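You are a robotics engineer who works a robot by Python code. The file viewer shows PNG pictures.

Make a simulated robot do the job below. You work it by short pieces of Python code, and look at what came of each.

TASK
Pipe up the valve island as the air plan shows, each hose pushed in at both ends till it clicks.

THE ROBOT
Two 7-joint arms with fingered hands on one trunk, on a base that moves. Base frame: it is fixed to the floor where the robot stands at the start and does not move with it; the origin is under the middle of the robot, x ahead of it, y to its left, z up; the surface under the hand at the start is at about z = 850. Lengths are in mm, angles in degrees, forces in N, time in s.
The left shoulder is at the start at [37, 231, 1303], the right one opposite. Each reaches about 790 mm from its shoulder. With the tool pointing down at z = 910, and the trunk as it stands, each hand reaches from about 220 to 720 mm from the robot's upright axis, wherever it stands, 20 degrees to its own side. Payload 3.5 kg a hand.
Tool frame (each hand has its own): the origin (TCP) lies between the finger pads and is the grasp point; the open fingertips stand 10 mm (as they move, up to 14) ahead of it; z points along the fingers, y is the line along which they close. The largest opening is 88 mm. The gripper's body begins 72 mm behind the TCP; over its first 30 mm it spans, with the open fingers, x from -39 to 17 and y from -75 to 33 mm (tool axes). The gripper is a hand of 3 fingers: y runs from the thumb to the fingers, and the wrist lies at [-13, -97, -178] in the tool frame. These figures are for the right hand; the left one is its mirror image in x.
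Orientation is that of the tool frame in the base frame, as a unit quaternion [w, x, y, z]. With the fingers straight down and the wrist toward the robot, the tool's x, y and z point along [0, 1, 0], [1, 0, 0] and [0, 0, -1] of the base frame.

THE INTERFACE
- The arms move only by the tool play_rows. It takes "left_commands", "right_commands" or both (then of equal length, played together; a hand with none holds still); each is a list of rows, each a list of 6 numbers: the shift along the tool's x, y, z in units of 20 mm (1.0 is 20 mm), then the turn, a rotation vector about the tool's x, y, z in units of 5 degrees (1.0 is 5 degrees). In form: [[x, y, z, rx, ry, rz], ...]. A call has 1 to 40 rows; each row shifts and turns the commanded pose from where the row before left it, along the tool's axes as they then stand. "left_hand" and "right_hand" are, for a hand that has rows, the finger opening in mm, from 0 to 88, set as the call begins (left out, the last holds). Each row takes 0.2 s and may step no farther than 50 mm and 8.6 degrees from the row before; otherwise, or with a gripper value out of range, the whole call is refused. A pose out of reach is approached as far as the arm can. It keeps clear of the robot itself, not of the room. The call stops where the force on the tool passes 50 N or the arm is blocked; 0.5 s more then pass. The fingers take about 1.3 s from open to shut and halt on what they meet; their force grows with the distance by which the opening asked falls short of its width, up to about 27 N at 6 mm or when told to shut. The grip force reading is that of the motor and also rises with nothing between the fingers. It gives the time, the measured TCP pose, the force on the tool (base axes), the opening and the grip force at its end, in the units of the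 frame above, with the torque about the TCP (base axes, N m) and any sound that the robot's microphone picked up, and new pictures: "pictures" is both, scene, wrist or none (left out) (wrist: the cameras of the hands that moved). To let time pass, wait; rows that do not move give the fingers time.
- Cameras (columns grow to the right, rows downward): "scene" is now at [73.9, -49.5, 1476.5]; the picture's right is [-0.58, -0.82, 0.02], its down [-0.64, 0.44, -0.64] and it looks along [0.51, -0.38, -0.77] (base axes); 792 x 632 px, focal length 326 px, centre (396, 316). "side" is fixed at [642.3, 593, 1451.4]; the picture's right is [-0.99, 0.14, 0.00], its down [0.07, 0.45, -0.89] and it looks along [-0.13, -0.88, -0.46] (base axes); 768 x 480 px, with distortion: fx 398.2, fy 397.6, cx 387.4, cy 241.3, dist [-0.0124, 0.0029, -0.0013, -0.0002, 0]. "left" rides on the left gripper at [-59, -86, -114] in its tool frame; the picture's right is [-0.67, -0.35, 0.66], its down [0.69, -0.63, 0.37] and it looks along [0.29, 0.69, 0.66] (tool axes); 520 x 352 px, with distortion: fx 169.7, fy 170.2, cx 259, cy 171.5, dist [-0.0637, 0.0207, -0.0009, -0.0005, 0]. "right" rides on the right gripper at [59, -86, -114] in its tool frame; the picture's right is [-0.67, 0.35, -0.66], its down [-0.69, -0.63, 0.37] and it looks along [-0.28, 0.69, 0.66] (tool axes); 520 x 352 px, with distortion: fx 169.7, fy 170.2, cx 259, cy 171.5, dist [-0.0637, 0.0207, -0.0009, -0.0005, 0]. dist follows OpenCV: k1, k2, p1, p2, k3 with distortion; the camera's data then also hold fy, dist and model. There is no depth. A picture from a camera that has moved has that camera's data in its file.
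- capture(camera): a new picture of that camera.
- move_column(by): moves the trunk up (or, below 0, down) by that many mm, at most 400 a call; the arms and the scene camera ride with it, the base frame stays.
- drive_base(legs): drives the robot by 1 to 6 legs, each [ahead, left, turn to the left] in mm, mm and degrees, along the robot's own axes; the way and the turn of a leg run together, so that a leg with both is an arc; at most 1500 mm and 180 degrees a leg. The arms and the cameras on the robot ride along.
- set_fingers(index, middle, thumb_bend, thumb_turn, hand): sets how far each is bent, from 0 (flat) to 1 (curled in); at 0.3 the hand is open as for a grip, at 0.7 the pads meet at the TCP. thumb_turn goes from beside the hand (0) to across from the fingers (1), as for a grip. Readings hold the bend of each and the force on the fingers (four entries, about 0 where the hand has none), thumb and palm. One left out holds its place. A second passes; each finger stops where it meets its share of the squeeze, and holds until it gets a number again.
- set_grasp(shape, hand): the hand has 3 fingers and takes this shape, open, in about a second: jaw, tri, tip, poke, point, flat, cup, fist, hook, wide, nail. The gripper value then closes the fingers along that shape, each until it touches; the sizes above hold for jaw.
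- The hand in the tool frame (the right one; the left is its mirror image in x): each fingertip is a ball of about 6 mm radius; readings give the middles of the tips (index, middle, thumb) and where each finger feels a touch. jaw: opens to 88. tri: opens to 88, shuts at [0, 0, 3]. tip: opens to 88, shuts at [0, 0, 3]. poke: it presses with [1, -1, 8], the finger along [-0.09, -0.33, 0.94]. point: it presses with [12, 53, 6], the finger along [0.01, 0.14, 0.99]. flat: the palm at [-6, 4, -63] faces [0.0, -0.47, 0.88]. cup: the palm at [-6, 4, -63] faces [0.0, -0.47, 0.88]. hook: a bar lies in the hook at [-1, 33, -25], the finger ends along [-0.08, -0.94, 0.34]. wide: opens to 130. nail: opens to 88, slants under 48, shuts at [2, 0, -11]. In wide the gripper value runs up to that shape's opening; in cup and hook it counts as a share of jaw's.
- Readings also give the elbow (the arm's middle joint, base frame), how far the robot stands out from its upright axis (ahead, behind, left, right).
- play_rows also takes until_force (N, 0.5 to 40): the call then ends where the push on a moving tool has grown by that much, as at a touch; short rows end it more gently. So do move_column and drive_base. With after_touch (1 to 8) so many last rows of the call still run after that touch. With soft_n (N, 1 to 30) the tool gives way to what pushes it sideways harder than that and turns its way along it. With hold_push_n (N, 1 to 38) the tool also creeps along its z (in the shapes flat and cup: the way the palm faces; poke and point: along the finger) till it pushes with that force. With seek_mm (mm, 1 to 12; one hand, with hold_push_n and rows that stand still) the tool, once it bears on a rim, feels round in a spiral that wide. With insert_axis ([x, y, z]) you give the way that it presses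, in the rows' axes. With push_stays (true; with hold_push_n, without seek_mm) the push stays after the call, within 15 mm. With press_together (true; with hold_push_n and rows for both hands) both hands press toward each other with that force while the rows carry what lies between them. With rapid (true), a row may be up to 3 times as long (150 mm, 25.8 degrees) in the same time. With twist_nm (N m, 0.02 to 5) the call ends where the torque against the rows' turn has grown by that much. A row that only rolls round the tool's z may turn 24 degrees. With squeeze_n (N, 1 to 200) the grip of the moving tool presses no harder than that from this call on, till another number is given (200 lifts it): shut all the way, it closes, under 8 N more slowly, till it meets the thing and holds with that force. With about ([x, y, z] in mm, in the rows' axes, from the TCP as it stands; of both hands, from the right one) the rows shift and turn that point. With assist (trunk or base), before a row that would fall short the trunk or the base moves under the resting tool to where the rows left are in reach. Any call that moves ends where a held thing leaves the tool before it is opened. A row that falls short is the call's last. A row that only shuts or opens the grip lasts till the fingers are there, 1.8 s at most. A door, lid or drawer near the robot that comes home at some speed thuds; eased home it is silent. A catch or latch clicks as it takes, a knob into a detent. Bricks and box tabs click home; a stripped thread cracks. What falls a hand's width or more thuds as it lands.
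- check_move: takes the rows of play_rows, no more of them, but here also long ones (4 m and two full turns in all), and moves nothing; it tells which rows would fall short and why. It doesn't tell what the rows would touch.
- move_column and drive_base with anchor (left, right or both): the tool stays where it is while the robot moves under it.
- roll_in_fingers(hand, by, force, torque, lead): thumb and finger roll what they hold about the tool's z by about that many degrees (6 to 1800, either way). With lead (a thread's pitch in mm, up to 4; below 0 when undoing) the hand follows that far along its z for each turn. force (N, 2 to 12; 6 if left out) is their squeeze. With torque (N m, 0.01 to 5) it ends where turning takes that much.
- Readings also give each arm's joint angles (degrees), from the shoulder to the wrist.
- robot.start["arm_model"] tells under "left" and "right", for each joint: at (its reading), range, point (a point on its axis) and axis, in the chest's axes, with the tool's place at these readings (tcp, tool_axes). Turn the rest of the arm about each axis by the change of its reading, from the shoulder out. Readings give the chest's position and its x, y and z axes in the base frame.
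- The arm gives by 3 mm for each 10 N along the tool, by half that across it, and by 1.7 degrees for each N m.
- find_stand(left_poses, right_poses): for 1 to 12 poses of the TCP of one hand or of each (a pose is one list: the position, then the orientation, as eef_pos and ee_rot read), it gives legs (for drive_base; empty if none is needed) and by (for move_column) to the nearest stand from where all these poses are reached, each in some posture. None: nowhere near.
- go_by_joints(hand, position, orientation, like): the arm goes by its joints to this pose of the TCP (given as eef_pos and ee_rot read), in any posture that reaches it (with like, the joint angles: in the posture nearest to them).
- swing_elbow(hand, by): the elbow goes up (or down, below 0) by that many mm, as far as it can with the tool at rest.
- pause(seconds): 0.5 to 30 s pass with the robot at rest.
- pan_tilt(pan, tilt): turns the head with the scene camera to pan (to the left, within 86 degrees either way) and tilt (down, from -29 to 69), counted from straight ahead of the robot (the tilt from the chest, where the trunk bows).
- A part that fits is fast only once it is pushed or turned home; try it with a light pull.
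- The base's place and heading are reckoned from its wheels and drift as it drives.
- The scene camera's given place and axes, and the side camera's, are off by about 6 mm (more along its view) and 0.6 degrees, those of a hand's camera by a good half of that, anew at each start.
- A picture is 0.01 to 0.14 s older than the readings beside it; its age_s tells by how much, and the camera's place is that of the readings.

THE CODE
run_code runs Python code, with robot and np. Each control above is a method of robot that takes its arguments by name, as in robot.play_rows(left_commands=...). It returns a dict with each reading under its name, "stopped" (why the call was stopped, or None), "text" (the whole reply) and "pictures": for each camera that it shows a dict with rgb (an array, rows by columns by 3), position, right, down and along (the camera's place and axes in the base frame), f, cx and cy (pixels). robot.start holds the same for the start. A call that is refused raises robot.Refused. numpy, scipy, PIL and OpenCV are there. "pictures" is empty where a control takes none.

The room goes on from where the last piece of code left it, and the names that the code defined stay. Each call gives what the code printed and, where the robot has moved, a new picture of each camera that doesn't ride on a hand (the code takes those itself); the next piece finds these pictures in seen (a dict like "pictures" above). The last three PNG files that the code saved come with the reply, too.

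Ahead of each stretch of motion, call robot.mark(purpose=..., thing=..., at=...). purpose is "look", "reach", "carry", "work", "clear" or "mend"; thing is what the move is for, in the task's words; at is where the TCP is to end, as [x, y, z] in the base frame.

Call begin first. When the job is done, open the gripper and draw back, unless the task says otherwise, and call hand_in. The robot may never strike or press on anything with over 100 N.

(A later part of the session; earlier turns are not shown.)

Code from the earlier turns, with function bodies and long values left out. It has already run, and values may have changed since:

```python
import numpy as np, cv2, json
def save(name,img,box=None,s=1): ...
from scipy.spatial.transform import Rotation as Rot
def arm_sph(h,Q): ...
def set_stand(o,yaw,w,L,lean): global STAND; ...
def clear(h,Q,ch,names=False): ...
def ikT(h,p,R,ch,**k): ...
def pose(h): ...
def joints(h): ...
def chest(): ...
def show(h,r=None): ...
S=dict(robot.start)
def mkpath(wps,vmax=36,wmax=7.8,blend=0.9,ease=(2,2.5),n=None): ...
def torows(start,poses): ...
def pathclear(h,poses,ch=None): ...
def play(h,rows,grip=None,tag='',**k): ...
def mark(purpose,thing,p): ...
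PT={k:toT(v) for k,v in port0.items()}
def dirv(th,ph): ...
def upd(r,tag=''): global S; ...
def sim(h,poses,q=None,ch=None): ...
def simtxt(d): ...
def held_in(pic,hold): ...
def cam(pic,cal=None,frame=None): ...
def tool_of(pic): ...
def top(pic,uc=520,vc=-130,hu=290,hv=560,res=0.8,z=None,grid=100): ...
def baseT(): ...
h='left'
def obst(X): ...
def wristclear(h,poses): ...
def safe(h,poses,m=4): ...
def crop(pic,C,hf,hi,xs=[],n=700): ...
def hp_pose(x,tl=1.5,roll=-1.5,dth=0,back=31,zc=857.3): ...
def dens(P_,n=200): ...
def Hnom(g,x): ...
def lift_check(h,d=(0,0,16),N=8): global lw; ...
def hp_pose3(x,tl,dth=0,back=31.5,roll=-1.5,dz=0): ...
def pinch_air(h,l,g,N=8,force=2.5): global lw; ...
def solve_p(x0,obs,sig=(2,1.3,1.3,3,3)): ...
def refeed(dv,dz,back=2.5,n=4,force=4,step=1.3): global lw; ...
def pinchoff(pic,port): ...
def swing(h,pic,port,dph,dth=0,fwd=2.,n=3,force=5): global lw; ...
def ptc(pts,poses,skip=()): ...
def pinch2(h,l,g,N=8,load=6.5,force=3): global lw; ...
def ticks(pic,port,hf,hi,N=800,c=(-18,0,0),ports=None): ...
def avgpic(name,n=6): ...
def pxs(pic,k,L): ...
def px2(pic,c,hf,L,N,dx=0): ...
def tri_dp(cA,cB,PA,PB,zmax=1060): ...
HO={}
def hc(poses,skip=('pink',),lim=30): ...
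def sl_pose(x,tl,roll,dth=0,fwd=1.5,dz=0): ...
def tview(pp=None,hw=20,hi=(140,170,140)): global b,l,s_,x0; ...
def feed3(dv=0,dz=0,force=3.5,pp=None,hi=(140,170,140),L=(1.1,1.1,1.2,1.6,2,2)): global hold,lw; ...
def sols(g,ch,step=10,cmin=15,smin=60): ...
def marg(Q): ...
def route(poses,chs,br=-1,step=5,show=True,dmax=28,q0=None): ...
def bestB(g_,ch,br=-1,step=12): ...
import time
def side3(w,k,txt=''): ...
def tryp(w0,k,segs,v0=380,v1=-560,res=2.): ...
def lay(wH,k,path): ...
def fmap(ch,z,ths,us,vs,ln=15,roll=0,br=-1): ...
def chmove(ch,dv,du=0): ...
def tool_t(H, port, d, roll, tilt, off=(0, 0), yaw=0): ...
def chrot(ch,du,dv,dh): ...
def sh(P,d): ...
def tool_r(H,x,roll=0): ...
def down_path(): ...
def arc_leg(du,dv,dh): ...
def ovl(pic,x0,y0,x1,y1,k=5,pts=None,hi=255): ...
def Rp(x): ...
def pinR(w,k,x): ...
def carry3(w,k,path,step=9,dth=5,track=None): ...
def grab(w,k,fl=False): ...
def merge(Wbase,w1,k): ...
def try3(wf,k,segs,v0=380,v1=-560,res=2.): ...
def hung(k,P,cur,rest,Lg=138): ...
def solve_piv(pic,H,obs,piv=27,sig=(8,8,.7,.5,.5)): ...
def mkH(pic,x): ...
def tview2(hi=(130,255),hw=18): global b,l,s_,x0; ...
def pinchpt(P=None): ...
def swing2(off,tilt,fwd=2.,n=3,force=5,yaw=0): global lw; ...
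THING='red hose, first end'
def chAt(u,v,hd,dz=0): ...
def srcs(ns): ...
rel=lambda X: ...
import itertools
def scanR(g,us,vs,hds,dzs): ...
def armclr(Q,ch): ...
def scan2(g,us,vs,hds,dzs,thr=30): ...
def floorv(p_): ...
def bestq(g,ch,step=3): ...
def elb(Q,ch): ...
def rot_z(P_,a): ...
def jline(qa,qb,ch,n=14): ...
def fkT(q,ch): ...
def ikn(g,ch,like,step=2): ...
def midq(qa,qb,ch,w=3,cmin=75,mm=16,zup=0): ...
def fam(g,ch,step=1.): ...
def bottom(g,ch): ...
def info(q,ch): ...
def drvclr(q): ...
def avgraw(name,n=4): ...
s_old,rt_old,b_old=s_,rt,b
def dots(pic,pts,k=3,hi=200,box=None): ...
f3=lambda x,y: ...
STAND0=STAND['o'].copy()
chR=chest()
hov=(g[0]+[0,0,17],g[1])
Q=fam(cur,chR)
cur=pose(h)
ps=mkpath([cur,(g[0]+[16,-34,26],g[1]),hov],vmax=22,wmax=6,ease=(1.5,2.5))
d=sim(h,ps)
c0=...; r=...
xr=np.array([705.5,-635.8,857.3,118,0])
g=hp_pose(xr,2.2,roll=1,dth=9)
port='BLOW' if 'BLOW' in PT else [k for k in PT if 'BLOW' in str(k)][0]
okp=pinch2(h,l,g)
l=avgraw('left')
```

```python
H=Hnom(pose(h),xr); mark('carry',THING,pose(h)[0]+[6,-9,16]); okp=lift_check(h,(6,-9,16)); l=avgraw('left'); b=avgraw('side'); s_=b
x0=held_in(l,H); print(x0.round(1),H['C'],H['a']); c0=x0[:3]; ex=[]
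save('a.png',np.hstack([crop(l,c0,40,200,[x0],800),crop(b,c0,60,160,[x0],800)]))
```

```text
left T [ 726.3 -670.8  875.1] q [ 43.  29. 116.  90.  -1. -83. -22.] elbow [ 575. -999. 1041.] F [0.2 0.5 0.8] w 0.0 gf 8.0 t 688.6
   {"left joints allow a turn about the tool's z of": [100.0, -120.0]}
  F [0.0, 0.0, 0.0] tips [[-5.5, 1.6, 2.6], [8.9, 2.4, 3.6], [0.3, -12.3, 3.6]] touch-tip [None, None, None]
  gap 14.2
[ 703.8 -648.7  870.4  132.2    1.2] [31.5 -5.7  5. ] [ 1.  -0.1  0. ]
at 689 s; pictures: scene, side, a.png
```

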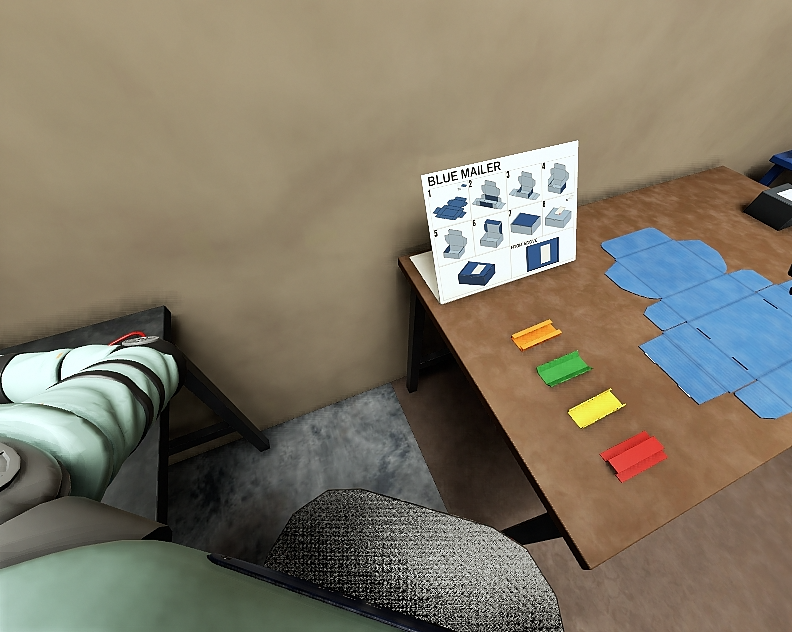

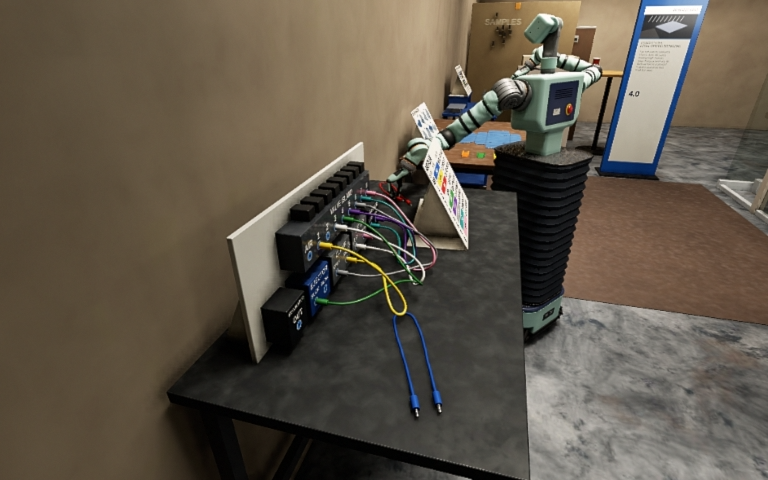

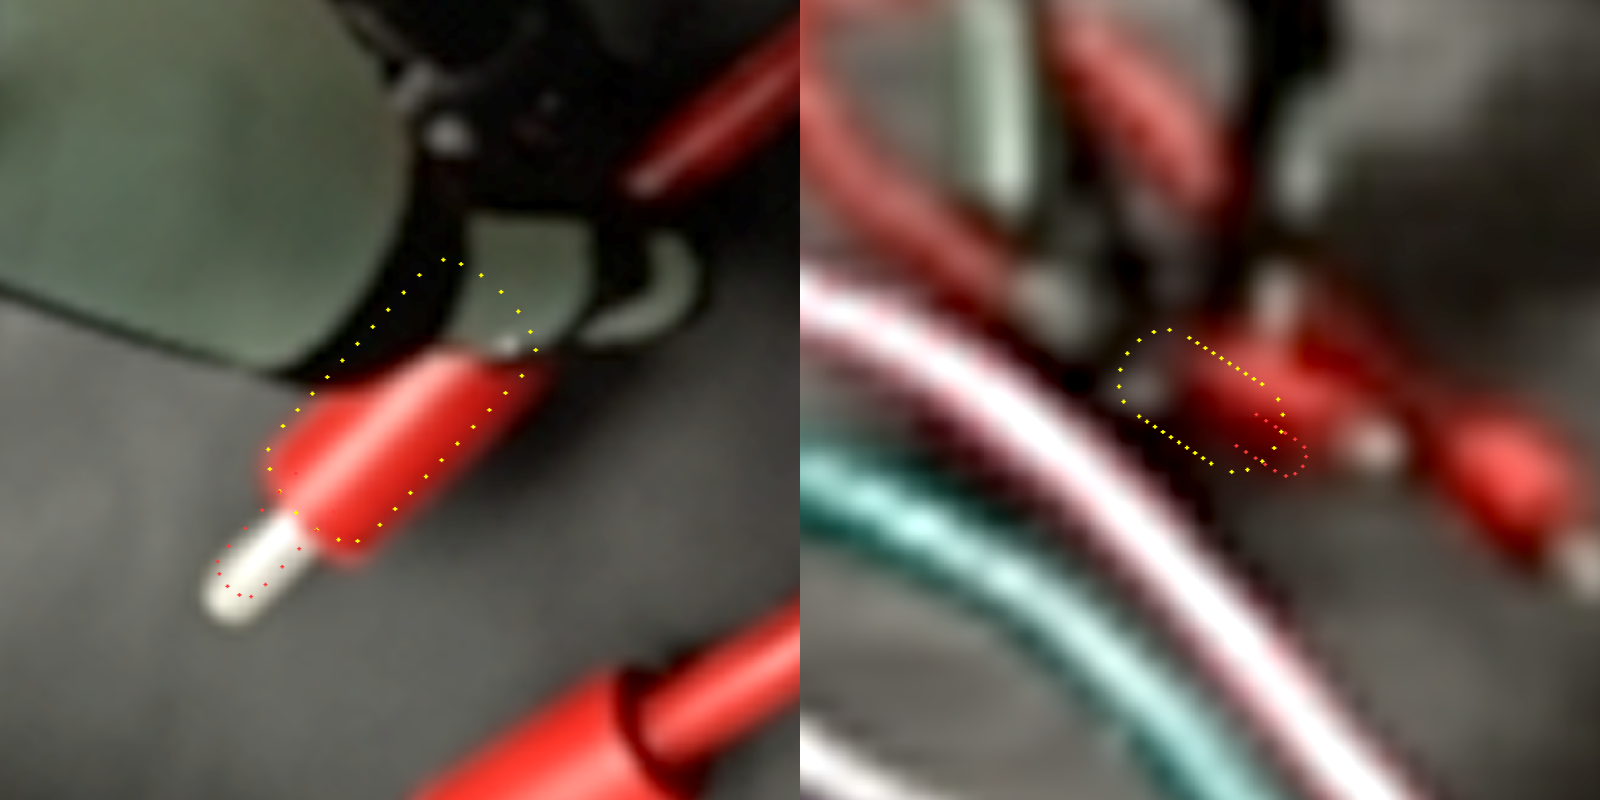

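```python
st=pose(h); chR=chest(); bR=baseT(); print(bR)
out1=[(st[0]+[14,-40,30],st[1]),(st[0]+[18,-120,100],st[1])]
def stats(d,ch):
    a,b_,s=clear(h,d['Q'],ch); return int(marg(d['Q']).min()),int(a[2:].min()),int(np.min(b_[2:])),int(s.min())
res=[]
for x1,ro1 in itertools.product([(740,-850,1080,120,0),(760,-860,1200,110,0),(760,-870,1300,100,0),(760,-950,1300,80,0)],(0,25)):
    P1=tool_r(H,x1,ro1); ps1=mkpath([st]+out1+[P1],vmax=30,wmax=8); d=sim(h,ps1); s1=stats(d,chR); Q=fam(P1,chR,2.)
    if not len(Q): continue
    E_=elb(Q,chR); i=E_[:,2].argmin(); j=np.linalg.norm(Q-d['Q'][-1],axis=1).argmin(); seg=Q[min(i,j):max(i,j)+1]; s2=stats(dict(Q=np.vstack([seg[:1],seg[:1],seg])),chR)
    print(x1,ro1,d['Q'][-1].round().astype(int).tolist(),s1,'bottom',Q[i].round().astype(int).tolist(),s2)
    if min(s1[0],s2[0])<8: continue
    for x2,ro2 in itertools.product([(600,-1300,1300,42,0),(600,-1400,1300,42,0),(620,-1250,1300,70,0),(600,-1400,1300,90,0),(620,-1330,1300,10,0)],(0,25,45)):
        P2=tool_r(H,x2,ro2); d2=sim(h,mkpath([P1,P2],vmax=30,wmax=8),q=Q[i]); s3=stats(d2,chR); Q2=fam(P2,chR,2.)
        if not len(Q2) or s3[0]<6: continue
        E2=elb(Q2,chR); k=E2[:,2].argmin(); e=elb(d2['Q'][-1],chR)[0]; 
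        res.append((int(np.linalg.norm(e-E2[k])*np.sign(e[1]-E2[k][1])),x1,ro1,x2,ro2,d2['Q'][-1].round().astype(int).tolist(),s3))
for e in sorted(res,key=lambda e:-e[0])[:20]: print(e)
```

```text
(np.float64(164.6504603850999), np.float64(-1178.1505356853638), np.float64(-36.811987528532555))
(740, -850, 1080, 120, 0) 0 [78, 13, 92, 121, -21, -106, -18] (23, 47, 25, 183) bottom [39, 23, 63, 120, 46, -161, 54] (3, 154, 108, 165)
(740, -850, 1080, 120, 0) 25 [85, 27, 96, 99, -37, -119, -5] (31, 47, 25, 185) bottom [-1, 68, 39, 96, 127, -157, 116] (5, 9, 90, 213)
(760, -860, 1200, 110, 0) 0 [92, 23, 81, 112, -28, -119, -18] (26, 49, 26, 184) bottom [5, 75, 46, 108, 120, -159, 110] (3, 36, 91, 197)
(760, -860, 1200, 110, 0) 25 [99, 34, 87, 87, -43, -129, -3] (31, 49, 26, 185) bottom [7, 90, 32, 83, 144, -157, 109] (5, 89, 72, 210)
(760, -870, 1300, 100, 0) 0 [106, 28, 73, 101, -32, -129, -17] (26, 49, 26, 184) bottom [13, 90, 44, 96, 135, -160, 104] (3, 99, 95, 193)
(760, -870, 1300, 100, 0) 25 [113, 38, 81, 74, -47, -138, 1] (26, 49, 26, 185) bottom [49, 105, -10, 71, 161, -160, 100] (3, 115, 75, 209)
(760, -950, 1300, 80, 0) 0 [112, 19, 77, 105, -28, -136, -24] (23, 48, 25, 174) bottom [33, 86, 28, 101, 143, -160, 99] (3, 99, 106, 175)
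(760, -950, 1300, 80, 0) 25 [115, 25, 83, 81, -44, -142, -9] (21, 48, 25, 184) bottom [79, 101, -40, 80, 160, -151, 88] (3, 123, 86, 185)
at 689 s; pictures: none, as the robot has not moved
```

```python
res=[]
for x1,ro1 in itertools.product([(740,-790,980,130,0),(770,-870,1080,120,0),(790,-900,1200,110,0),(790,-950,1300,100,0),(780,-1050,1300,80,0)],(0,-25,-45)):
    P1=tool_r(H,x1,ro1); ps1=mkpath([st]+out1[:1 if x1[2]<1000 else 2]+[P1],vmax=30,wmax=8); d=sim(h,ps1); s1=stats(d,chR); Q=fam(P1,chR,2.)
    if not len(Q): continue
    E_=elb(Q,chR); i=E_[:,2].argmin(); j=np.linalg.norm(Q-d['Q'][-1],axis=1).argmin(); seg=Q[min(i,j):max(i,j)+1]; s2=stats(dict(Q=np.vstack([seg[:1],seg[:1],seg])),chR)
    print(x1,ro1,d['Q'][-1].round().astype(int).tolist(),s1,'bottom',Q[i].round().astype(int).tolist(),s2)
    if min(s1[0],s2[0])<8: continue
    for x2,ro2 in itertools.product([(620,-1300,1300,42,0),(620,-1450,1300,42,0),(640,-1250,1300,70,0),(620,-1450,1300,80,0),(620,-1400,1300,10,0)],(0,-25,-45)):
        P2=tool_r(H,x2,ro2); d2=sim(h,mkpath([P1,P2],vmax=30,wmax=8),q=Q[i]); s3=stats(d2,chR); Q2=fam(P2,chR,2.)
        if not len(Q2) or s3[0]<6: continue
        E2=elb(Q2,chR); k=E2[:,2].argmin(); e=elb(d2['Q'][-1],chR)[0]; 
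        res.append((int(np.linalg.norm(e-E2[k])*np.sign(e[1]-E2[k][1])),x1,ro1,x2,ro2,d2['Q'][-1].round().astype(int).tolist(),s3))
for e in sorted(res,key=lambda e:-e[0])[:24]: print(e)
```

```text
(740, -790, 980, 130, 0) 0 [65, 16, 103, 112, -15, -92, -15] (31, 47, 26, 181) bottom [17, 23, 63, 112, 37, -128, 52] (31, 71, 106, 129)
(740, -790, 980, 130, 0) -25 [56, -1, 102, 124, 2, -67, -25] (20, 48, 25, 101) bottom [9, 8, 58, 123, 8, -88, 36] (20, 56, 119, 42)
(740, -790, 980, 130, 0) -45 [44, -13, 98, 124, 16, -38, -37] (10, 50, 25, 17) bottom [3, -3, 54, 123, -18, -52, 35] (9, 60, 125, -19)
(770, -870, 1080, 120, 0) 0 [79, 12, 91, 115, -25, -102, -13] (27, 48, 26, 183) bottom [35, 27, 55, 114, 52, -159, 66] (4, 137, 78, 167)
(770, -870, 1080, 120, 0) -25 [67, -3, 89, 130, -7, -82, -22] (13, 49, 26, 141) bottom [21, 17, 49, 129, 20, -114, 42] (13, 87, 93, 81)
(770, -870, 1080, 120, 0) -45 [54, -14, 87, 135, 7, -57, -31] (8, 47, 25, 62) bottom [11, 6, 45, 133, -4, -76, 32] (8, 70, 105, 5)
(790, -900, 1200, 110, 0) 0 [93, 18, 80, 107, -31, -114, -12] (27, 48, 26, 184) bottom [69, 27, 61, 107, 23, -158, 35] (5, 155, 61, 189)
(790, -900, 1200, 110, 0) -25 [83, 6, 79, 127, -13, -100, -24] (16, 48, 26, 175) bottom [37, 34, 45, 125, 49, -146, 56] (5, 91, 77, 175)
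(790, -900, 1200, 110, 0) -45 [71, -2, 80, 137, 6, -85, -31] (7, 48, 26, 149) bottom [27, 23, 45, 135, 21, -106, 32] (5, 103, 90, 113)
(790, -950, 1300, 100, 0) 0 [106, 18, 74, 98, -36, -122, -9] (26, 48, 25, 176) bottom [91, 25, 58, 97, 6, -157, 24] (6, 162, 65, 175)
(790, -950, 1300, 100, 0) -25 [97, 9, 70, 120, -20, -111, -22] (17, 48, 25, 170) bottom [69, 28, 46, 119, 41, -161, 41] (3, 131, 81, 171)
(790, -950, 1300, 100, 0) -45 [88, 2, 71, 134, -1, -101, -30] (8, 48, 25, 167) bottom [45, 36, 40, 132, 43, -133, 43] (9, 63, 96, 166)
(780, -1050, 1300, 80, 0) 0 [112, 6, 78, 102, -32, -128, -14] (21, 48, 25, 155) bottom [61, 86, -9, 99, 128, -141, 95] (6, 155, 86, 156)
(780, -1050, 1300, 80, 0) -25 [105, -3, 74, 124, -13, -120, -26] (12, 48, 25, 149) bottom [47, 61, 21, 121, 106, -159, 96] (5, 137, 102, 149)
(780, -1050, 1300, 80, 0) -45 [98, -9, 76, 137, 7, -113, -34] (3, 48, 25, 148) bottom [49, 30, 35, 135, 60, -139, 48] (6, 99, 117, 148)
(64, (790, -950, 1300, 100, 0), -45, (620, -1450, 1300, 80, 0), -45, [75, -6, -22, 94, 9, -137, 84], (6, 214, 116, 137))
at 689 s; pictures: none, as the robot has not moved
```

```python
def famall(g,ch,step=8.):
    Q=ikT(h,g[0],g[1],ch,q1s=np.arange(-63,168,step)); Q=Q[(Q[:,5]<0)]; return Q[np.argsort(Q[:,2])]
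for x1 in [(745,-820,990,125,0)]:
    P1=tool_r(H,x1,0); ps1=mkpath([st]+out1[:1]+[P1],vmax=30,wmax=8); d=sim(h,ps1); qi=d['Q'][-1]; qb1,_=bottom(P1,chR); print(qi.round(),qb1.round(),stats(d,chR))
    for x2 in [(600,-1300,1300,42,0),(680,-1150,1300,60,0)]:
        P2=tool_r(H,x2,0); Q2=famall(P2,chR)
        for q2 in Q2:
            if -70<q2[2]<30 and q2[1]<125:
                o_=[]
                for qa in (qi,qb1):
                    Q,P_,L_,dv_=jline(qa,q2,chR); a,b_,s=clear(h,Q,chR); o_.append((int(L_),int(dv_),int(P_[:,2].max()),int(a.min()),int(np.min(b_)),int(s.min())))
                print(x2,q2.round().astype(int).tolist(),elb(q2,chR)[0].round().astype(int).tolist(),o_)
```

```text
[ 68.  12. 101. 115. -15. -95. -17.] [  18.   22.   59.  115.   41. -133.   54.] (28, 48, 26, 175)
(600, -1300, 1300, 42, 0) [113, 70, -64, 113, 128, -103, 88] [610, -982, 1395] [(1350, 510, 1640, 159, 20, 113), (817, 305, 1339, 74, 25, 155)]
(600, -1300, 1300, 42, 0) [105, 67, -53, 113, 129, -113, 93] [623, -996, 1370] [(1272, 475, 1613, 159, 19, 127), (789, 279, 1330, 74, 28, 156)]
(600, -1300, 1300, 42, 0) [97, 61, -42, 112, 131, -126, 100] [635, -1018, 1339] [(1180, 433, 1573, 159, 19, 141), (760, 250, 1319, 74, 29, 156)]
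(600, -1300, 1300, 42, 0) [89, 51, -28, 112, 140, -149, 115] [642, -1056, 1297] [(1054, 375, 1508, 159, 13, 153), (725, 213, 1306, 74, 35, 156)]
(680, -1150, 1300, 60, 0) [105, 95, -61, 117, 131, -109, 85] [575, -856, 1366] [(1271, 507, 1638, 159, 34, 168), (716, 300, 1341, 74, 26, 158)]
(680, -1150, 1300, 60, 0) [97, 94, -51, 117, 132, -113, 87] [583, -861, 1356] [(1211, 479, 1618, 159, 34, 175), (686, 278, 1333, 74, 27, 158)]
(680, -1150, 1300, 60, 0) [89, 91, -40, 116, 134, -118, 90] [592, -867, 1343] [(1144, 449, 1594, 159, 34, 175), (655, 254, 1325, 74, 27, 158)]
(680, -1150, 1300, 60, 0) [81, 87, -29, 116, 136, -127, 95] [605, -879, 1324] [(1063, 412, 1560, 159, 35, 175), (622, 227, 1315, 74, 29, 158)]
(680, -1150, 1300, 60, 0) [73, 77, -15, 115, 144, -147, 109] [627, -909, 1289] [(932, 353, 1499, 159, 30, 175), (579, 188, 1304, 74, 35, 158)]
at 689 s; pictures: none, as the robot has not moved
```

```python
def swingsim(g,ch,q,dz,ds=2.):
    # follow the self-motion from q in the sense that changes the elbow height toward dz
    Q=[np.array(q,float)]; z0=elb(q,ch)[0,2]; zprev=z0
    for it in range(150):
        q=Q[-1]; p,R=fkT(q,ch); J=np.zeros((6,7))
        for j in range(7):
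            dq=np.zeros(7); dq[j]=.01; p2,R2=fkT(q+dq,ch); J[:,j]=np.r_[(p2-p)/200,Rot.from_matrix(R2@R.T).as_rotvec()]/.01
        n=np.linalg.svd(J)[2][-1]; gz=(elb(q+n*.1,ch)[0,2]-zprev)/.1
        if abs(gz)<.25: break
        e=np.r_[(g[0]-p)/200,Rot.from_matrix(g[1]@R.T).as_rotvec()] if it else np.zeros(6)
        if it==0: g=(p,R)
        qn=q+n*ds*np.sign(gz*dz)+np.linalg.pinv(J)@e
        if marg(qn[None])[0]<4: break
        Q.append(qn); zprev=elb(qn,ch)[0,2]
        if abs(zprev-z0)>=abs(dz): break
    return np.array(Q)
def st2(Q,ch):
    a,b_,s=clear(h,Q,ch); return int(marg(Q).min()),int(a.min()),int(np.min(b_)),int(s.min())
P2=tool_r(H,(600,-1300,1300,42,0),0); res=[]; t0_=time.time()
for x1,ro1 in [((735,-780,965,130,0),0),((750,-830,1000,130,0),-10),((770,-860,1040,130,0),-15)]:
    P1=tool_r(H,x1,ro1); d=sim(h,mkpath([st]+out1[:1]+[P1],vmax=30,wmax=8)); Qs=swingsim(P1,chR,d['Q'][-1],-400); print(x1,Qs[-1].round().tolist(),st2(Qs,chR),round(time.time()-t0_,1))
    for u,v,z,th,ro in itertools.product((730,790),(-950,-1100),(1020,1100),(60,100,140),(0,-25)):
        Pb=tool_r(H,(u,v,z,th,0),ro); d2=sim(h,mkpath([P1,Pb],vmax=40,wmax=10),q=Qs[-1]); s3=st2(d2['Q'],chR)
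        if s3[0]<8 or s3[3]<80 or s3[1]<40: continue
        Q2=fam(Pb,chR,2.); E2=elb(Q2,chR); k=E2[:,2].argmin(); e=elb(d2['Q'][-1],chR)[0]
        res.append((int(np.linalg.norm(e-E2[k])*np.sign(e[1]-E2[k][1])),x1,ro1,(u,v,z,th,ro),d2['Q'][-1].round().astype(int).tolist(),s3))
for e in sorted(res,key=lambda e:-e[0])[:24]: print(e)
```

```text
(735, -780, 965, 130, 0) [18.0, 20.0, 67.0, 111.0, 32.0, -123.0, 45.0] (32, 72, 94, 125) 0.3
(750, -830, 1000, 130, 0) [20.0, 15.0, 57.0, 120.0, 21.0, -118.0, 46.0] (23, 84, 102, 88) 2.4
(770, -860, 1040, 130, 0) [25.0, 16.0, 51.0, 121.0, 15.0, -119.0, 49.0] (22, 102, 84, 92) 4.3
(40, (770, -860, 1040, 130, 0), -15, (790, -950, 1020, 60, -25), [6, 20, 55, 121, 81, -103, 3], (16, 49, 84, 122))
(37, (770, -860, 1040, 130, 0), -15, (790, -950, 1020, 100, -25), [10, 14, 38, 128, 26, -98, 36], (16, 58, 81, 112))
(34, (750, -830, 1000, 130, 0), -10, (790, -950, 1020, 60, -25), [7, 19, 56, 121, 81, -104, 2], (17, 48, 100, 119))
(29, (750, -830, 1000, 130, 0), -10, (790, -950, 1020, 100, -25), [11, 12, 39, 128, 26, -97, 34], (16, 61, 81, 107))
(28, (735, -780, 965, 130, 0), 0, (790, -950, 1020, 100, -25), [11, 12, 39, 128, 26, -97, 34], (16, 62, 81, 107))
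(28, (770, -860, 1040, 130, 0), -15, (790, -1100, 1020, 60, -25), [14, 12, 32, 126, 55, -98, 14], (13, 72, 84, 95))
(17, (750, -830, 1000, 130, 0), -10, (790, -1100, 1020, 60, -25), [15, 11, 34, 126, 55, -99, 12], (13, 77, 100, 88))
(16, (735, -780, 965, 130, 0), 0, (730, -950, 1020, 60, -25), [6, 10, 63, 133, 88, -116, 6], (10, 44, 92, 105))
(11, (735, -780, 965, 130, 0), 0, (790, -950, 1020, 60, -25), [11, 17, 59, 121, 81, -110, 1], (20, 53, 94, 129))
(5, (735, -780, 965, 130, 0), 0, (790, -950, 1020, 140, -25), [25, 12, 30, 112, -12, -113, 71], (26, 73, 67, 93))
(0, (770, -860, 1040, 130, 0), -15, (790, -950, 1020, 140, -25), [25, 11, 31, 112, -13, -112, 69], (23, 102, 67, 88))
(-4, (750, -830, 1000, 130, 0), -10, (790, -950, 1020, 140, -25), [25, 10, 31, 112, -14, -111, 68], (24, 86, 67, 85))
(-6, (735, -780, 965, 130, 0), 0, (730, -950, 1100, 140, 0), [50, 10, 50, 120, 8, -152, 64], (11, 77, 102, 125))
(-7, (735, -780, 965, 130, 0), 0, (730, -1100, 1100, 140, 0), [56, -5, 37, 111, -7, -150, 79], (14, 76, 103, 86))
(-7, (735, -780, 965, 130, 0), 0, (790, -1100, 1100, 140, -25), [45, 5, 18, 101, -19, -130, 82], (24, 75, 67, 84))
(-8, (770, -860, 1040, 130, 0), -15, (730, -1100, 1100, 100, 0), [54, -7, 41, 124, 16, -151, 46], (12, 107, 86, 82))
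(-9, (735, -780, 965, 130, 0), 0, (790, -950, 1100, 140, -25), [34, 17, 31, 115, -6, -126, 67], (24, 74, 67, 122))
(-10, (750, -830, 1000, 130, 0), -10, (790, -950, 1100, 60, -25), [21, 26, 61, 123, 92, -131, 21], (15, 80, 100, 122))
(-11, (735, -780, 965, 130, 0), 0, (730, -950, 1100, 60, -25), [17, 22, 66, 136, 106, -142, 33], (8, 70, 94, 126))
(-12, (735, -780, 965, 130, 0), 0, (730, -950, 1100, 140, -25), [30, 11, 30, 129, -6, -132, 65], (14, 74, 102, 92))
(-12, (735, -780, 965, 130, 0), 0, (790, -950, 1100, 100, 0), [51, 16, 58, 115, 40, -156, 40], (8, 76, 65, 141))
(-13, (770, -860, 1040, 130, 0), -15, (790, -950, 1100, 60, -25), [21, 25, 62, 123, 92, -131, 21], (15, 86, 84, 125))
(-15, (735, -780, 965, 130, 0), 0, (790, -950, 1100, 100, -25), [25, 17, 44, 131, 35, -120, 37], (12, 73, 81, 124))
(-16, (750, -830, 1000, 130, 0), -10, (730, -950, 1100, 140, 0), [51, 9, 52, 120, 3, -148, 59], (16, 91, 102, 111))
at 689 s; pictures: none, as the robot has not moved
```

```python
def whole(x1,ro1,xb,dzs=(200,260,330),via=(),verbose=True):
    P1=tool_r(H,x1,ro1); d=sim(h,mkpath([st]+out1[:1]+[P1],vmax=30,wmax=8)); Qs=swingsim(P1,chR,d['Q'][-1],-400)
    Pb=tool_r(H,xb[:4]+(0,),xb[4]); d2=sim(h,mkpath([P1,Pb],vmax=40,wmax=10),q=Qs[-1]); Q2=fam(Pb,chR,2.); E2=elb(Q2,chR); k=E2[:,2].argmin(); e=elb(d2['Q'][-1],chR)[0]
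    print(x1,ro1,xb,'lag',int(np.linalg.norm(e-E2[k])*np.sign(e[1]-E2[k][1])),st2(d['Q'][2:],chR),st2(Qs,chR),st2(d2['Q'],chR),e.round())
    for dz in dzs:
        Qu=swingsim(Pb,chR,d2['Q'][-1],dz); d3=sim(h,mkpath([Pb]+list(via)+[P2],vmax=36,wmax=8),q=Qu[-1])
        print('   ',dz,Qu[-1].round().astype(int).tolist(),elb(Qu[-1],chR)[0].round().astype(int).tolist(),st2(Qu,chR),'->',d3['Q'][-1].round().astype(int).tolist(),st2(d3['Q'],chR),elb(d3['Q'][-1],chR)[0].round().astype(int).tolist())
for xb in [(790,-950,1020,60,-25),(800,-1020,1020,60,-25),(800,-1100,1020,60,-25),(800,-1050,1000,40,-20),(800,-1000,1000,80,-25)]:
    whole((770,-860,1040,130,0),-15,xb)
```

```text
(770, -860, 1040, 130, 0) -15 (790, -950, 1020, 60, -25) lag 40 (22, 49, 27, 149) (22, 102, 84, 92) (16, 49, 84, 122) [ 437. -920.  955.]
    200 [-38, 68, 32, 118, 67, -35, 24] [414, -713, 1160] (23, 35, 104, 153) -> [-26, 147, 63, 104, 138, -71, 62] (0, 44, 108, 143) [512, -945, 1465]
    260 [-48, 77, 33, 118, 55, -23, 38] [426, -709, 1215] (18, 35, 104, 153) -> [-35, 147, 74, 103, 134, -78, 67] (0, 56, 108, 143) [529, -955, 1452]
    330 [-62, 87, 38, 117, 23, -14, 73] [444, -718, 1271] (4, 35, 104, 153) -> [-46, 146, 89, 103, 130, -87, 73] (0, 78, 108, 143) [552, -962, 1429]
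(770, -860, 1040, 130, 0) -15 (800, -1020, 1020, 60, -25) lag 31 (22, 49, 27, 149) (22, 102, 84, 92) (15, 55, 84, 115) [ 447. -953.  951.]
    200 [-23, 73, 19, 121, 52, -42, 46] [466, -737, 1154] (21, 25, 94, 134) -> [-19, 147, 53, 104, 142, -66, 57] (0, 35, 98, 155) [498, -935, 1473]
    260 [-30, 84, 17, 120, 40, -33, 63] [480, -734, 1211] (21, 25, 94, 134) -> [-23, 147, 60, 104, 139, -69, 61] (0, 59, 98, 155) [507, -941, 1468]
    330 [-45, 99, 22, 119, 14, -27, 96] [499, -752, 1283] (20, 25, 94, 134) -> [-37, 147, 77, 103, 133, -80, 68] (0, 104, 98, 155) [534, -957, 1448]
(770, -860, 1040, 130, 0) -15 (800, -1100, 1020, 60, -25) lag 20 (22, 49, 27, 149) (22, 102, 84, 92) (15, 74, 84, 99) [ 453. -989.  950.]
    200 [-1, 76, -3, 122, 42, -53, 66] [524, -777, 1151] (20, 27, 94, 109) -> [99, 63, -44, 113, 130, -122, 98] (10, 33, 98, 156) [632, -1012, 1347]
    260 [2, 89, -14, 123, 34, -47, 81] [540, -778, 1213] (20, 27, 94, 109) -> [100, 64, -46, 113, 130, -120, 97] (10, 68, 98, 156) [631, -1008, 1352]
    330 [32, 101, -52, 124, 20, -42, 104] [555, -798, 1281] (19, 27, 94, 109) -> [105, 67, -54, 113, 129, -112, 93] (9, 125, 98, 156) [622, -995, 1372]
(770, -860, 1040, 130, 0) -15 (800, -1050, 1000, 40, -20) lag 30 (22, 49, 27, 149) (22, 102, 84, 92) (17, 63, 84, 115) [ 471. -956.  962.]
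    200 [-17, 76, 12, 111, 90, -37, 0] [488, -747, 1163] (30, 14, 103, 146) -> [101, 64, -48, 113, 130, -118, 96] (12, 24, 107, 156) [629, -1006, 1356]
    260 [-22, 89, 7, 111, 91, -20, 0] [503, -749, 1225] (30, 14, 103, 146) -> [-19, 147, 53, 104, 142, -65, 57] (0, 61, 107, 158) [497, -934, 1474]
    330 [-25, 104, -1, 111, 106, -2, -14] [522, -772, 1292] (30, 14, 103, 146) -> [-14, 147, 47, 104, 146, -61, 53] (0, 124, 107, 167) [488, -927, 1478]
(770, -860, 1040, 130, 0) -15 (800, -1000, 1000, 80, -25) lag 48 (22, 49, 27, 149) (22, 102, 84, 92) (17, 48, 82, 111) [ 424. -953.  943.]
    200 [-17, 73, 8, 124, 34, -64, 82] [481, -748, 1143] (18, 27, 82, 120) -> [97, 61, -42, 113, 131, -125, 100] (6, 30, 86, 156) [635, -1017, 1341]
    260 [-19, 86, 3, 124, 29, -60, 97] [500, -748, 1205] (18, 27, 82, 120) -> [-20, 147, 55, 104, 141, -66, 58] (0, 51, 86, 158) [500, -936, 1472]
    330 [-16, 101, -9, 124, 22, -56, 117] [524, -769, 1276] (18, 27, 82, 120) -> [-19, 147, 54, 104, 142, -66, 57] (0, 106, 86, 159) [498, -935, 1473]
at 689 s; pictures: none, as the robot has not moved
```

```python
Hr=dict(C=H['C'].copy(),a=H['a'].copy()); a=Hr['a']; ez=np.array([0,0,-1.])+a*a[2]; ez/=np.linalg.norm(ez); Hr['R']=np.array([a,np.cross(ez,a),ez])
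print(H['R'].round(2),Hr['R'].round(2))
def qscore(Q,ch):
    a,b_,s=clear(h,Q,ch); return np.minimum.reduce([marg(Q),np.abs(Q[:,5])-5,a*.8,(s-40)*.5,Q[:,3]-15])
for ro,ti in ((-15,9),(-28,11)):
    gB=tool_t(Hr,'BLOW',-4,ro,ti); gF=tool_t(Hr,'BLOW',13,ro,ti+8); print(ro,ti,gB[0].round(),(gB[0]+gB[1]@[13,-97,-178]).round(),wristclear(h,[gB]),wristclear(h,[gF]),hc([gB,gF],lim=60))
    for v,hd in itertools.product((0,60,120,180,240),(-36,)):
        ch=chAt(-5,v,hd); Q=famall(gF,ch,4.)
        if len(Q): sc=qscore(Q,ch); ok=Q[sc>8]; print('  ',v,hd,int(sc.max()),Q[sc.argmax()].round().astype(int).tolist(),(ok[:,2].min().round(),ok[:,2].max().round()) if len(ok) else None)
save('a.png',top(s_old,uc=560,vc=80,hu=200,hv=260,res=.5,z=900,grid=50))
```

```text
[[ 1.  -0.1  0. ]
 [-0.1 -1.   0. ]
 [ 0.  -0.  -1. ]] [[ 1.  -0.1  0. ]
 [-0.1 -1.   0. ]
 [ 0.  -0.  -1. ]]
-15 9 [644.  53. 899.] [ 634.  191. 1047.] 34.66032243804834 39.27226887848329 {'grey': (41, 6), 'green': (7, 8)}
   0 -36 56 [17, 45, 8, 73, 108, -76, -64] (np.float64(-134.0), np.float64(134.0))
   60 -36 51 [25, 29, 20, 73, 90, -88, -58] (np.float64(-136.0), np.float64(136.0))
   120 -36 54 [29, 41, -7, 70, 97, -64, -57] (np.float64(-132.0), np.float64(132.0))
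   180 -36 49 [37, 39, -18, 64, 95, -56, -55] (np.float64(-129.0), np.float64(129.0))
   240 -36 40 [45, 33, -22, 55, 92, -53, -55] (np.float64(-129.0), np.float64(129.0))
-28 11 [644.  51. 898.] [ 628.  219. 1011.] 55.0832516084414 56.47589083329177 {'grey': (45, 12), 'green': (0, 8)}
   0 -36 51 [17, 35, 22, 68, 112, -82, -73] (np.float64(-131.0), np.float64(131.0))
   60 -36 54 [21, 31, 17, 69, 105, -76, -71] (np.float64(-132.0), np.float64(132.0))
   120 -36 41 [29, 19, 27, 68, 90, -82, -69] (np.float64(-136.0), np.float64(136.0))
   180 -36 41 [33, 19, 18, 63, 88, -71, -70] (np.float64(-132.0), np.float64(132.0))
   240 -36 36 [41, 34, -23, 55, 111, -41, -77] (np.float64(-130.0), np.float64(130.0))
at 689 s; pictures: a.png
```

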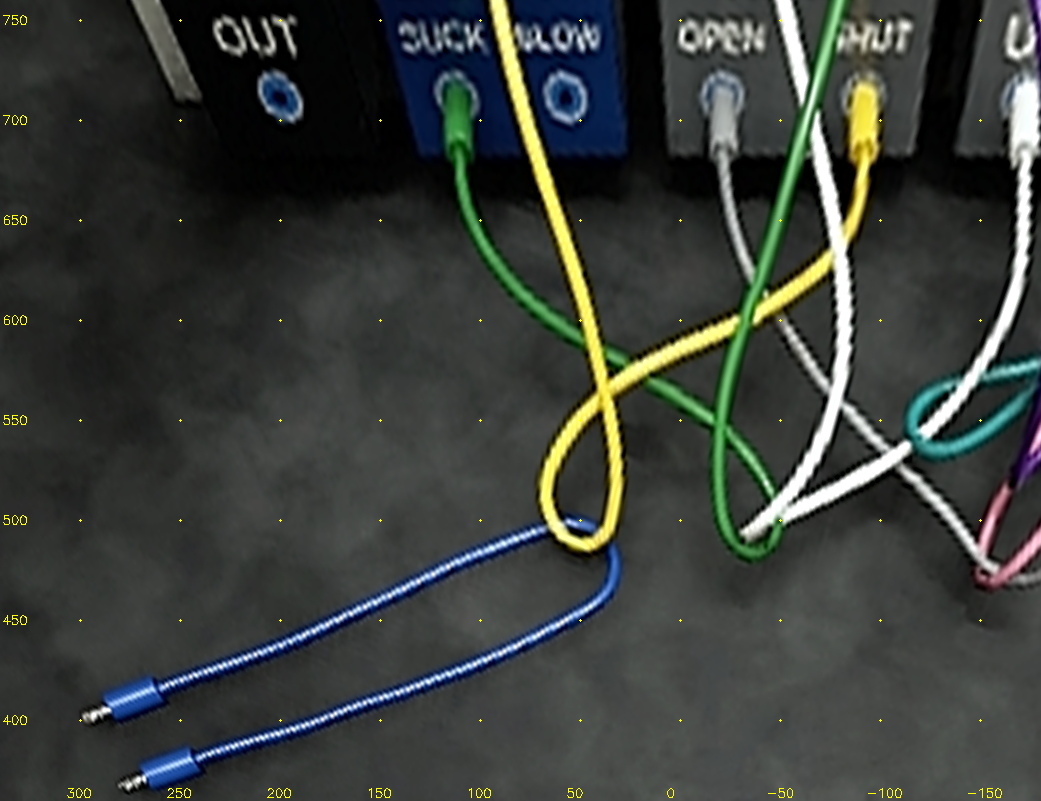

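```python
PA=[(237,232),(248,258),(263,285),(278,308),(286,327),(289,340),(283,346),(273,343),(270,334),(275,319),(289,304),(305,291),(318,280),(327,268)]
PB=[(328,245),(350,252),(368,264),(385,277),(397,290),(405,303),(404,312),(398,313),(391,303),(386,288),(384,278),(375,266),(362,260),(352,259)]
Y3=tri_dp(cam(s_old),cam(b),PA,PB); print(Y3.round().astype(int).tolist()); HO['yellow']=Y3
def hca(Q,ch,lim=60):
    X,r_=arm_sph(h,Q)[:2]; X=X@ch[1].T+ch[0]; out={}
    for k,P_ in HO.items():
        D=np.linalg.norm(X[:,:8,None]-dens(P_,80)[None,None],axis=3)-r_[None,:8,None]-3
        if D.min()<lim: out[k]=int(D.min())
    return out
def viewblock(Q,ch,eye,tg):
    X,r_=arm_sph(h,Q)[:2]; X=X[0]@ch[1].T+ch[0]; d=(tg-eye)/np.linalg.norm(tg-eye); t=(X-eye)@d; return int((np.linalg.norm(X-eye-t[:,None]*d,axis=1)-r_)[:13].min())
eye0=cam(s_old)['position']; print(eye0.round(),cam(b)['position'].round())
for ro,ti in ((-8,8),(-15,9),(-22,10),(-28,11)):
    gB=tool_t(Hr,'BLOW',-4,ro,ti); gF=tool_t(Hr,'BLOW',13,ro,ti+8); print(ro,ti,round(wristclear(h,[gB])),round(wristclear(h,[gF])),hc([gB,gF],lim=45))
gB=tool_t(Hr,'BLOW',-4,-17,9)
for v in (30,120):
    ch=chAt(-5,v,-36.4); Q=famall(gB,ch,7.); Q=Q[(Q[:,1]<105)&(Q[:,2]>-50)]; sc=qscore(Q,ch); eye=eye0+[0,v-26,0]
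    for q,s1,e in zip(Q,sc,elb(Q,ch)): print(v,q.round().astype(int).tolist(),int(s1),e.round().astype(int).tolist(),hca(q[None],ch),viewblock(q[None],ch,eye,PT['BLOW']+[-10,0,0]),viewblock(q[None],ch,cam(b)['position'],PT['BLOW']+[-10,0,0]))
```

```text
[[680, 64, 1028], [624, 58, 1007], [582, 48, 971], [549, 36, 934], [524, 34, 903], [510, 37, 878], [506, 52, 870], [519, 69, 873], [532, 68, 886], [549, 50, 906], [566, 16, 918], [587, -22, 920], [613, -54, 915], [648, -82, 909]]
[  96.  -28. 1421.] [ 347.  797. 1450.]
-8 8 25 31 {'grey': (38, 6), 'green': (10, 16), 'yellow': (15, 3)}
-15 9 35 39 {'grey': (41, 6), 'green': (7, 8), 'yellow': (26, 3)}
-22 10 46 48 {'grey': (43, 6), 'green': (4, 8), 'yellow': (28, 5)}
-28 11 55 56 {'green': (0, 8), 'yellow': (28, 5)}
30 [28, 72, -40, 75, 147, -47, -79] 16 [415, 353, 1141] {} 34 -20
30 [21, 63, -22, 75, 132, -57, -68] 32 [398, 350, 1101] {} 34 -23
30 [21, 32, 22, 75, 102, -97, -50] 55 [357, 261, 1001] {} 34 -17
30 [28, 20, 40, 75, 93, -116, -48] 43 [352, 197, 988] {} 34 -17
30 [35, 13, 54, 76, 86, -128, -48] 35 [354, 151, 994] {} 34 -17
30 [42, 9, 66, 76, 79, -137, -50] 26 [360, 115, 1008] {} 34 -17
30 [49, 6, 77, 76, 71, -143, -54] 21 [369, 86, 1028] {} 34 -17
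30 [56, 5, 88, 76, 61, -146, -60] 18 [379, 64, 1051] {} 33 -17
30 [63, 6, 99, 76, 49, -145, -69] 19 [391, 48, 1078] {} 5 -17
30 [70, 8, 111, 76, 33, -141, -80] 23 [404, 37, 1109] {} -22 -17
30 [77, 12, 122, 76, 15, -133, -93] 24 [419, 35, 1144] {} -39 -17
30 [84, 18, 135, 76, -5, -122, -108] 11 [436, 43, 1183] {} -6 -17
120 [35, 59, -37, 73, 126, -47, -62] 37 [429, 387, 1106] {} 24 -27
120 [28, 46, -12, 72, 108, -66, -53] 55 [401, 364, 1049] {} 24 -28
120 [28, 29, 12, 72, 94, -87, -49] 51 [372, 309, 1005] {} 24 -22
120 [35, 13, 37, 73, 80, -108, -50] 34 [353, 231, 995] {} 24 -17
120 [42, 5, 53, 73, 71, -118, -53] 26 [349, 185, 1007] {} 24 -17
120 [49, 1, 66, 74, 62, -124, -58] 23 [350, 152, 1026] {} 24 -17
120 [56, -1, 79, 74, 52, -127, -64] 21 [355, 126, 1048] {} 24 -17
120 [63, -2, 91, 74, 42, -127, -71] 21 [362, 107, 1073] {} 24 -17
120 [70, -1, 103, 74, 30, -125, -80] 21 [372, 94, 1102] {} 2 -17
120 [77, 1, 115, 73, 17, -121, -90] 24 [384, 86, 1133] {} -22 -17
120 [84, 6, 128, 73, 1, -114, -101] 18 [400, 87, 1168] {} -28 -17
at 689 s; pictures: none, as the robot has not moved
```

```python
H=Hr; bR=baseT(); chR=chest(); st=pose(h)
def chB(u,v): return (chR[0]+[u-bR[0],v-bR[1],0],chR[1])
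rel2T=lambda x,bb:(x[0]+bb[0],x[1]+bb[1])+tuple(x[2:])
gB=tool_t(H,'BLOW',-12,-14,9); res=[]
for ru,rv,th,ro in itertools.product((420,480),(0,100,200),(30,60,90),(0,-20)):
    x2=(ru,rv,1300,th,0); P2=tool_r(H,rel2T(x2,bR),ro)
    ps=mkpath([st]+out1+[tool_r(H,(735,-870,1200,115,0),ro*.5),P2],vmax=34,wmax=8); d=sim(h,ps); s1=st2(d['Q'][3:],chR)
    if s1[0]<7: continue
    for vb in (-60,30):
        ch=chB(-5,vb); P2b=tool_r(H,rel2T(x2,(-5,vb)),ro)
        ps2=mkpath([P2b,tool_r(H,(490,150,1150,25,0),-14),tool_r(H,(585,175,1030,8,3),-14),tool_r(H,(650,120,950,0,6),-14),gB],vmax=34,wmax=8); d2=sim(h,ps2,q=d['Q'][-1],ch=ch)
        res.append((min(s1[0],st2(d2['Q'],ch)[0]),x2[:4],ro,vb,d['Q'][-1].round().astype(int).tolist(),s1,d2['Q'][-1].round().astype(int).tolist(),st2(d2['Q'],ch)))
for e in sorted(res,key=lambda e:-e[0])[:24]: print(e)
```

```text
(0, (420, 100, 1300, 60), 0, -60, [128, -15, 71, 136, -39, -153, -29], (7, 72, 44, 70), [78, 23, 130, 77, 4, -136, -102], (0, 58, 41, 75))
(0, (420, 100, 1300, 60), 0, 30, [128, -15, 71, 136, -39, -153, -29], (7, 72, 44, 70), [77, 8, 120, 80, 15, -132, -93], (0, 64, 41, 74))
(0, (420, 200, 1300, 90), 0, -60, [116, 2, 57, 136, -46, -147, -28], (7, 72, 44, 148), [78, 23, 129, 77, 4, -136, -102], (0, 58, 41, 148))
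(0, (420, 200, 1300, 90), 0, 30, [116, 2, 57, 136, -46, -147, -28], (7, 72, 44, 148), [77, 9, 120, 80, 15, -132, -93], (0, 64, 41, 143))
(0, (480, 0, 1300, 30), 0, -60, [135, -16, 94, 120, -24, -154, -33], (7, 72, 44, 49), [78, 23, 130, 77, 4, -136, -103], (0, 57, 41, 52))
(0, (480, 0, 1300, 30), 0, 30, [135, -16, 94, 120, -24, -154, -33], (7, 72, 44, 49), [77, 9, 120, 80, 15, -132, -93], (0, 64, 41, 52))
(0, (480, 100, 1300, 60), 0, -60, [124, -9, 77, 127, -33, -148, -29], (13, 72, 44, 100), [78, 23, 129, 77, 4, -136, -102], (0, 58, 41, 103))
(0, (480, 100, 1300, 60), 0, 30, [124, -9, 77, 127, -33, -148, -29], (13, 72, 44, 100), [77, 8, 120, 80, 15, -132, -93], (0, 64, 41, 102))
(0, (480, 100, 1300, 90), 0, -60, [113, -14, 65, 126, -44, -135, -8], (8, 72, 44, 115), [78, 23, 129, 77, 4, -136, -102], (0, 58, 41, 116))
(0, (480, 100, 1300, 90), 0, 30, [113, -14, 65, 126, -44, -135, -8], (8, 72, 44, 115), [77, 8, 120, 80, 15, -132, -93], (0, 64, 41, 115))
(0, (480, 200, 1300, 60), 0, -60, [124, 10, 75, 126, -33, -155, -42], (8, 72, 44, 149), [78, 23, 130, 77, 4, -136, -102], (0, 58, 41, 151))
(0, (480, 200, 1300, 60), 0, 30, [124, 10, 75, 126, -33, -155, -42], (8, 72, 44, 149), [77, 9, 120, 80, 15, -132, -93], (0, 64, 41, 149))
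(0, (480, 200, 1300, 90), 0, -60, [114, 4, 65, 128, -40, -140, -24], (16, 71, 43, 152), [78, 23, 129, 77, 4, -136, -102], (0, 58, 41, 152))
(0, (480, 200, 1300, 90), 0, 30, [114, 4, 65, 128, -40, -140, -24], (16, 71, 43, 152), [77, 8, 120, 80, 15, -132, -93], (0, 64, 41, 150))
at 689 s; pictures: none, as the robot has not moved
```

```python
DZ=135; chH=(chR[0]+[0,0,DZ],chR[1])
def chB(u,v): return (chH[0]+[u-bR[0],v-bR[1],0],chH[1])
P1=tool_r(H,(715,-860,1165,112,0),0); ps1=mkpath([st]+out1+[P1],vmax=30,wmax=8); d=sim(h,ps1); q1_=d['Q'][-1]; print(simtxt(d),st2(d['Q'][3:],chR),[pathclear(h,[p_])[0][0] for p_ in ps1]); P1h=sh(P1,[0,0,DZ])
res=[]
for ru,rv,th in itertools.product((420,450),(0,80,160),(30,55,80)):
    x2=(ru,rv,1300,th,0); P2=tool_r(H,rel2T(x2,bR),0)
    d=sim(h,mkpath([P1h,P2],vmax=34,wmax=8),q=q1_,ch=chH); s1=st2(d['Q'],chH)
    if s1[0]<7: continue
    for vb in (-80,0):
        ch=chB(-5,vb); P2b=tool_r(H,rel2T(x2,(-5,vb)),0)
        ps2=mkpath([P2b,tool_r(H,(490,150,1150,25,0),-8),tool_r(H,(585,175,1030,8,3),-14),tool_r(H,(650,120,950,0,6),-14),gB],vmax=34,wmax=8); d2=sim(h,ps2,q=d['Q'][-1],ch=ch)
        res.append((min(s1[0],st2(d2['Q'],ch)[0]),x2[:4],vb,d['Q'][-1].round().astype(int).tolist(),s1,d2['Q'][-1].round().astype(int).tolist(),st2(d2['Q'],ch),viewblock(d2['Q'][-1:],ch,eye0+[0,vb-26,DZ],PT['BLOW']+[-10,0,0])))
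for e in sorted(res,key=lambda e:-e[0])[:24]: print(e)
```

```text
err 0.000 arm 28(row 0) hand 22 self 184 limit 19 q4min 91 q6min 83 dq 4 end [89, 18, 83, 125, -25, -120, -24] (19, 64, 37, 184) [24, 22, 26, 38, 55, 75, 94, 106, 119, 130, 132, 134, 135, 136, 137]
at 689 s; pictures: none, as the robot has not moved
```

```python
for ru,rv,th in itertools.product((450,520),(80,200,320),(30,60,90)):
    x2=(ru,rv,1300,th,0); P2=tool_r(H,rel2T(x2,bR),0)
    d=sim(h,mkpath([P1h,P2],vmax=34,wmax=8),q=q1_,ch=chH); s1=st2(d['Q'],chH); print(x2,d['Q'][-1].round().astype(int).tolist(),s1,elb(d['Q'][-1],chH)[0].round()-[bR[0],bR[1],0])
```

```text
(450, 80, 1300, 30, 0) [119, -12, 97, 144, -14, -162, -60] (0, 222, 139, 119) [ 284.3 -112.8 1463. ]
(450, 80, 1300, 60, 0) [108, -23, 83, 144, -20, -143, -37] (0, 223, 140, 102) [ 256.3 -131.8 1399. ]
(450, 80, 1300, 90, 0) [90, -23, 61, 144, -32, -131, -7] (0, 223, 139, 112) [ 274.3 -120.8 1327. ]
(450, 200, 1300, 30, 0) [115, 18, 93, 140, -27, -164, -85] (0, 221, 139, 172) [ 399.3  -13.8 1503. ]
(450, 200, 1300, 60, 0) [109, 8, 86, 144, -18, -158, -59] (0, 222, 141, 159) [ 383.3  -51.8 1458. ]
(450, 200, 1300, 90, 0) [98, -5, 76, 144, -26, -138, -36] (0, 223, 141, 144) [ 353.3  -87.8 1389. ]
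(450, 320, 1300, 30, 0) [112, 44, 92, 124, -32, -164, -97] (0, 218, 139, 194) [ 452.3  114.2 1512. ]
(450, 320, 1300, 60, 0) [107, 37, 88, 134, -17, -164, -70] (0, 220, 141, 194) [ 456.3   82.2 1485. ]
(450, 320, 1300, 90, 0) [99, 27, 84, 142, -19, -147, -53] (2, 221, 143, 193) [ 452.3   38.2 1439. ]
(520, 80, 1300, 30, 0) [114, -6, 99, 131, -11, -156, -57] (7, 221, 138, 137) [ 322.3  -96.8 1456. ]
(520, 80, 1300, 60, 0) [105, -17, 87, 136, -16, -138, -36] (6, 223, 138, 123) [ 291.3 -120.8 1395. ]
(520, 80, 1300, 90, 0) [94, -23, 74, 134, -31, -120, -11] (0, 223, 138, 115) [ 274.3 -123.8 1341. ]
(520, 200, 1300, 30, 0) [112, 18, 98, 126, -15, -164, -71] (0, 220, 138, 175) [ 409.3   -9.8 1487. ]
(520, 200, 1300, 60, 0) [106, 9, 91, 135, -14, -149, -53] (9, 221, 138, 164) [ 392.3  -47.8 1442. ]
(520, 200, 1300, 90, 0) [96, -2, 81, 138, -22, -130, -31] (6, 223, 139, 160) [ 369.3  -75.8 1380. ]
(520, 320, 1300, 30, 0) [110, 42, 97, 112, -22, -164, -82] (0, 210, 138, 194) [ 455.3  106.2 1501. ]
(520, 320, 1300, 60, 0) [104, 34, 93, 123, -13, -156, -62] (8, 215, 138, 194) [ 457.3   68.2 1468. ]
(520, 320, 1300, 90, 0) [96, 24, 87, 130, -17, -137, -44] (14, 220, 140, 194) [ 450.3   27.2 1418. ]
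at 689 s; pictures: none, as the robot has not moved
```

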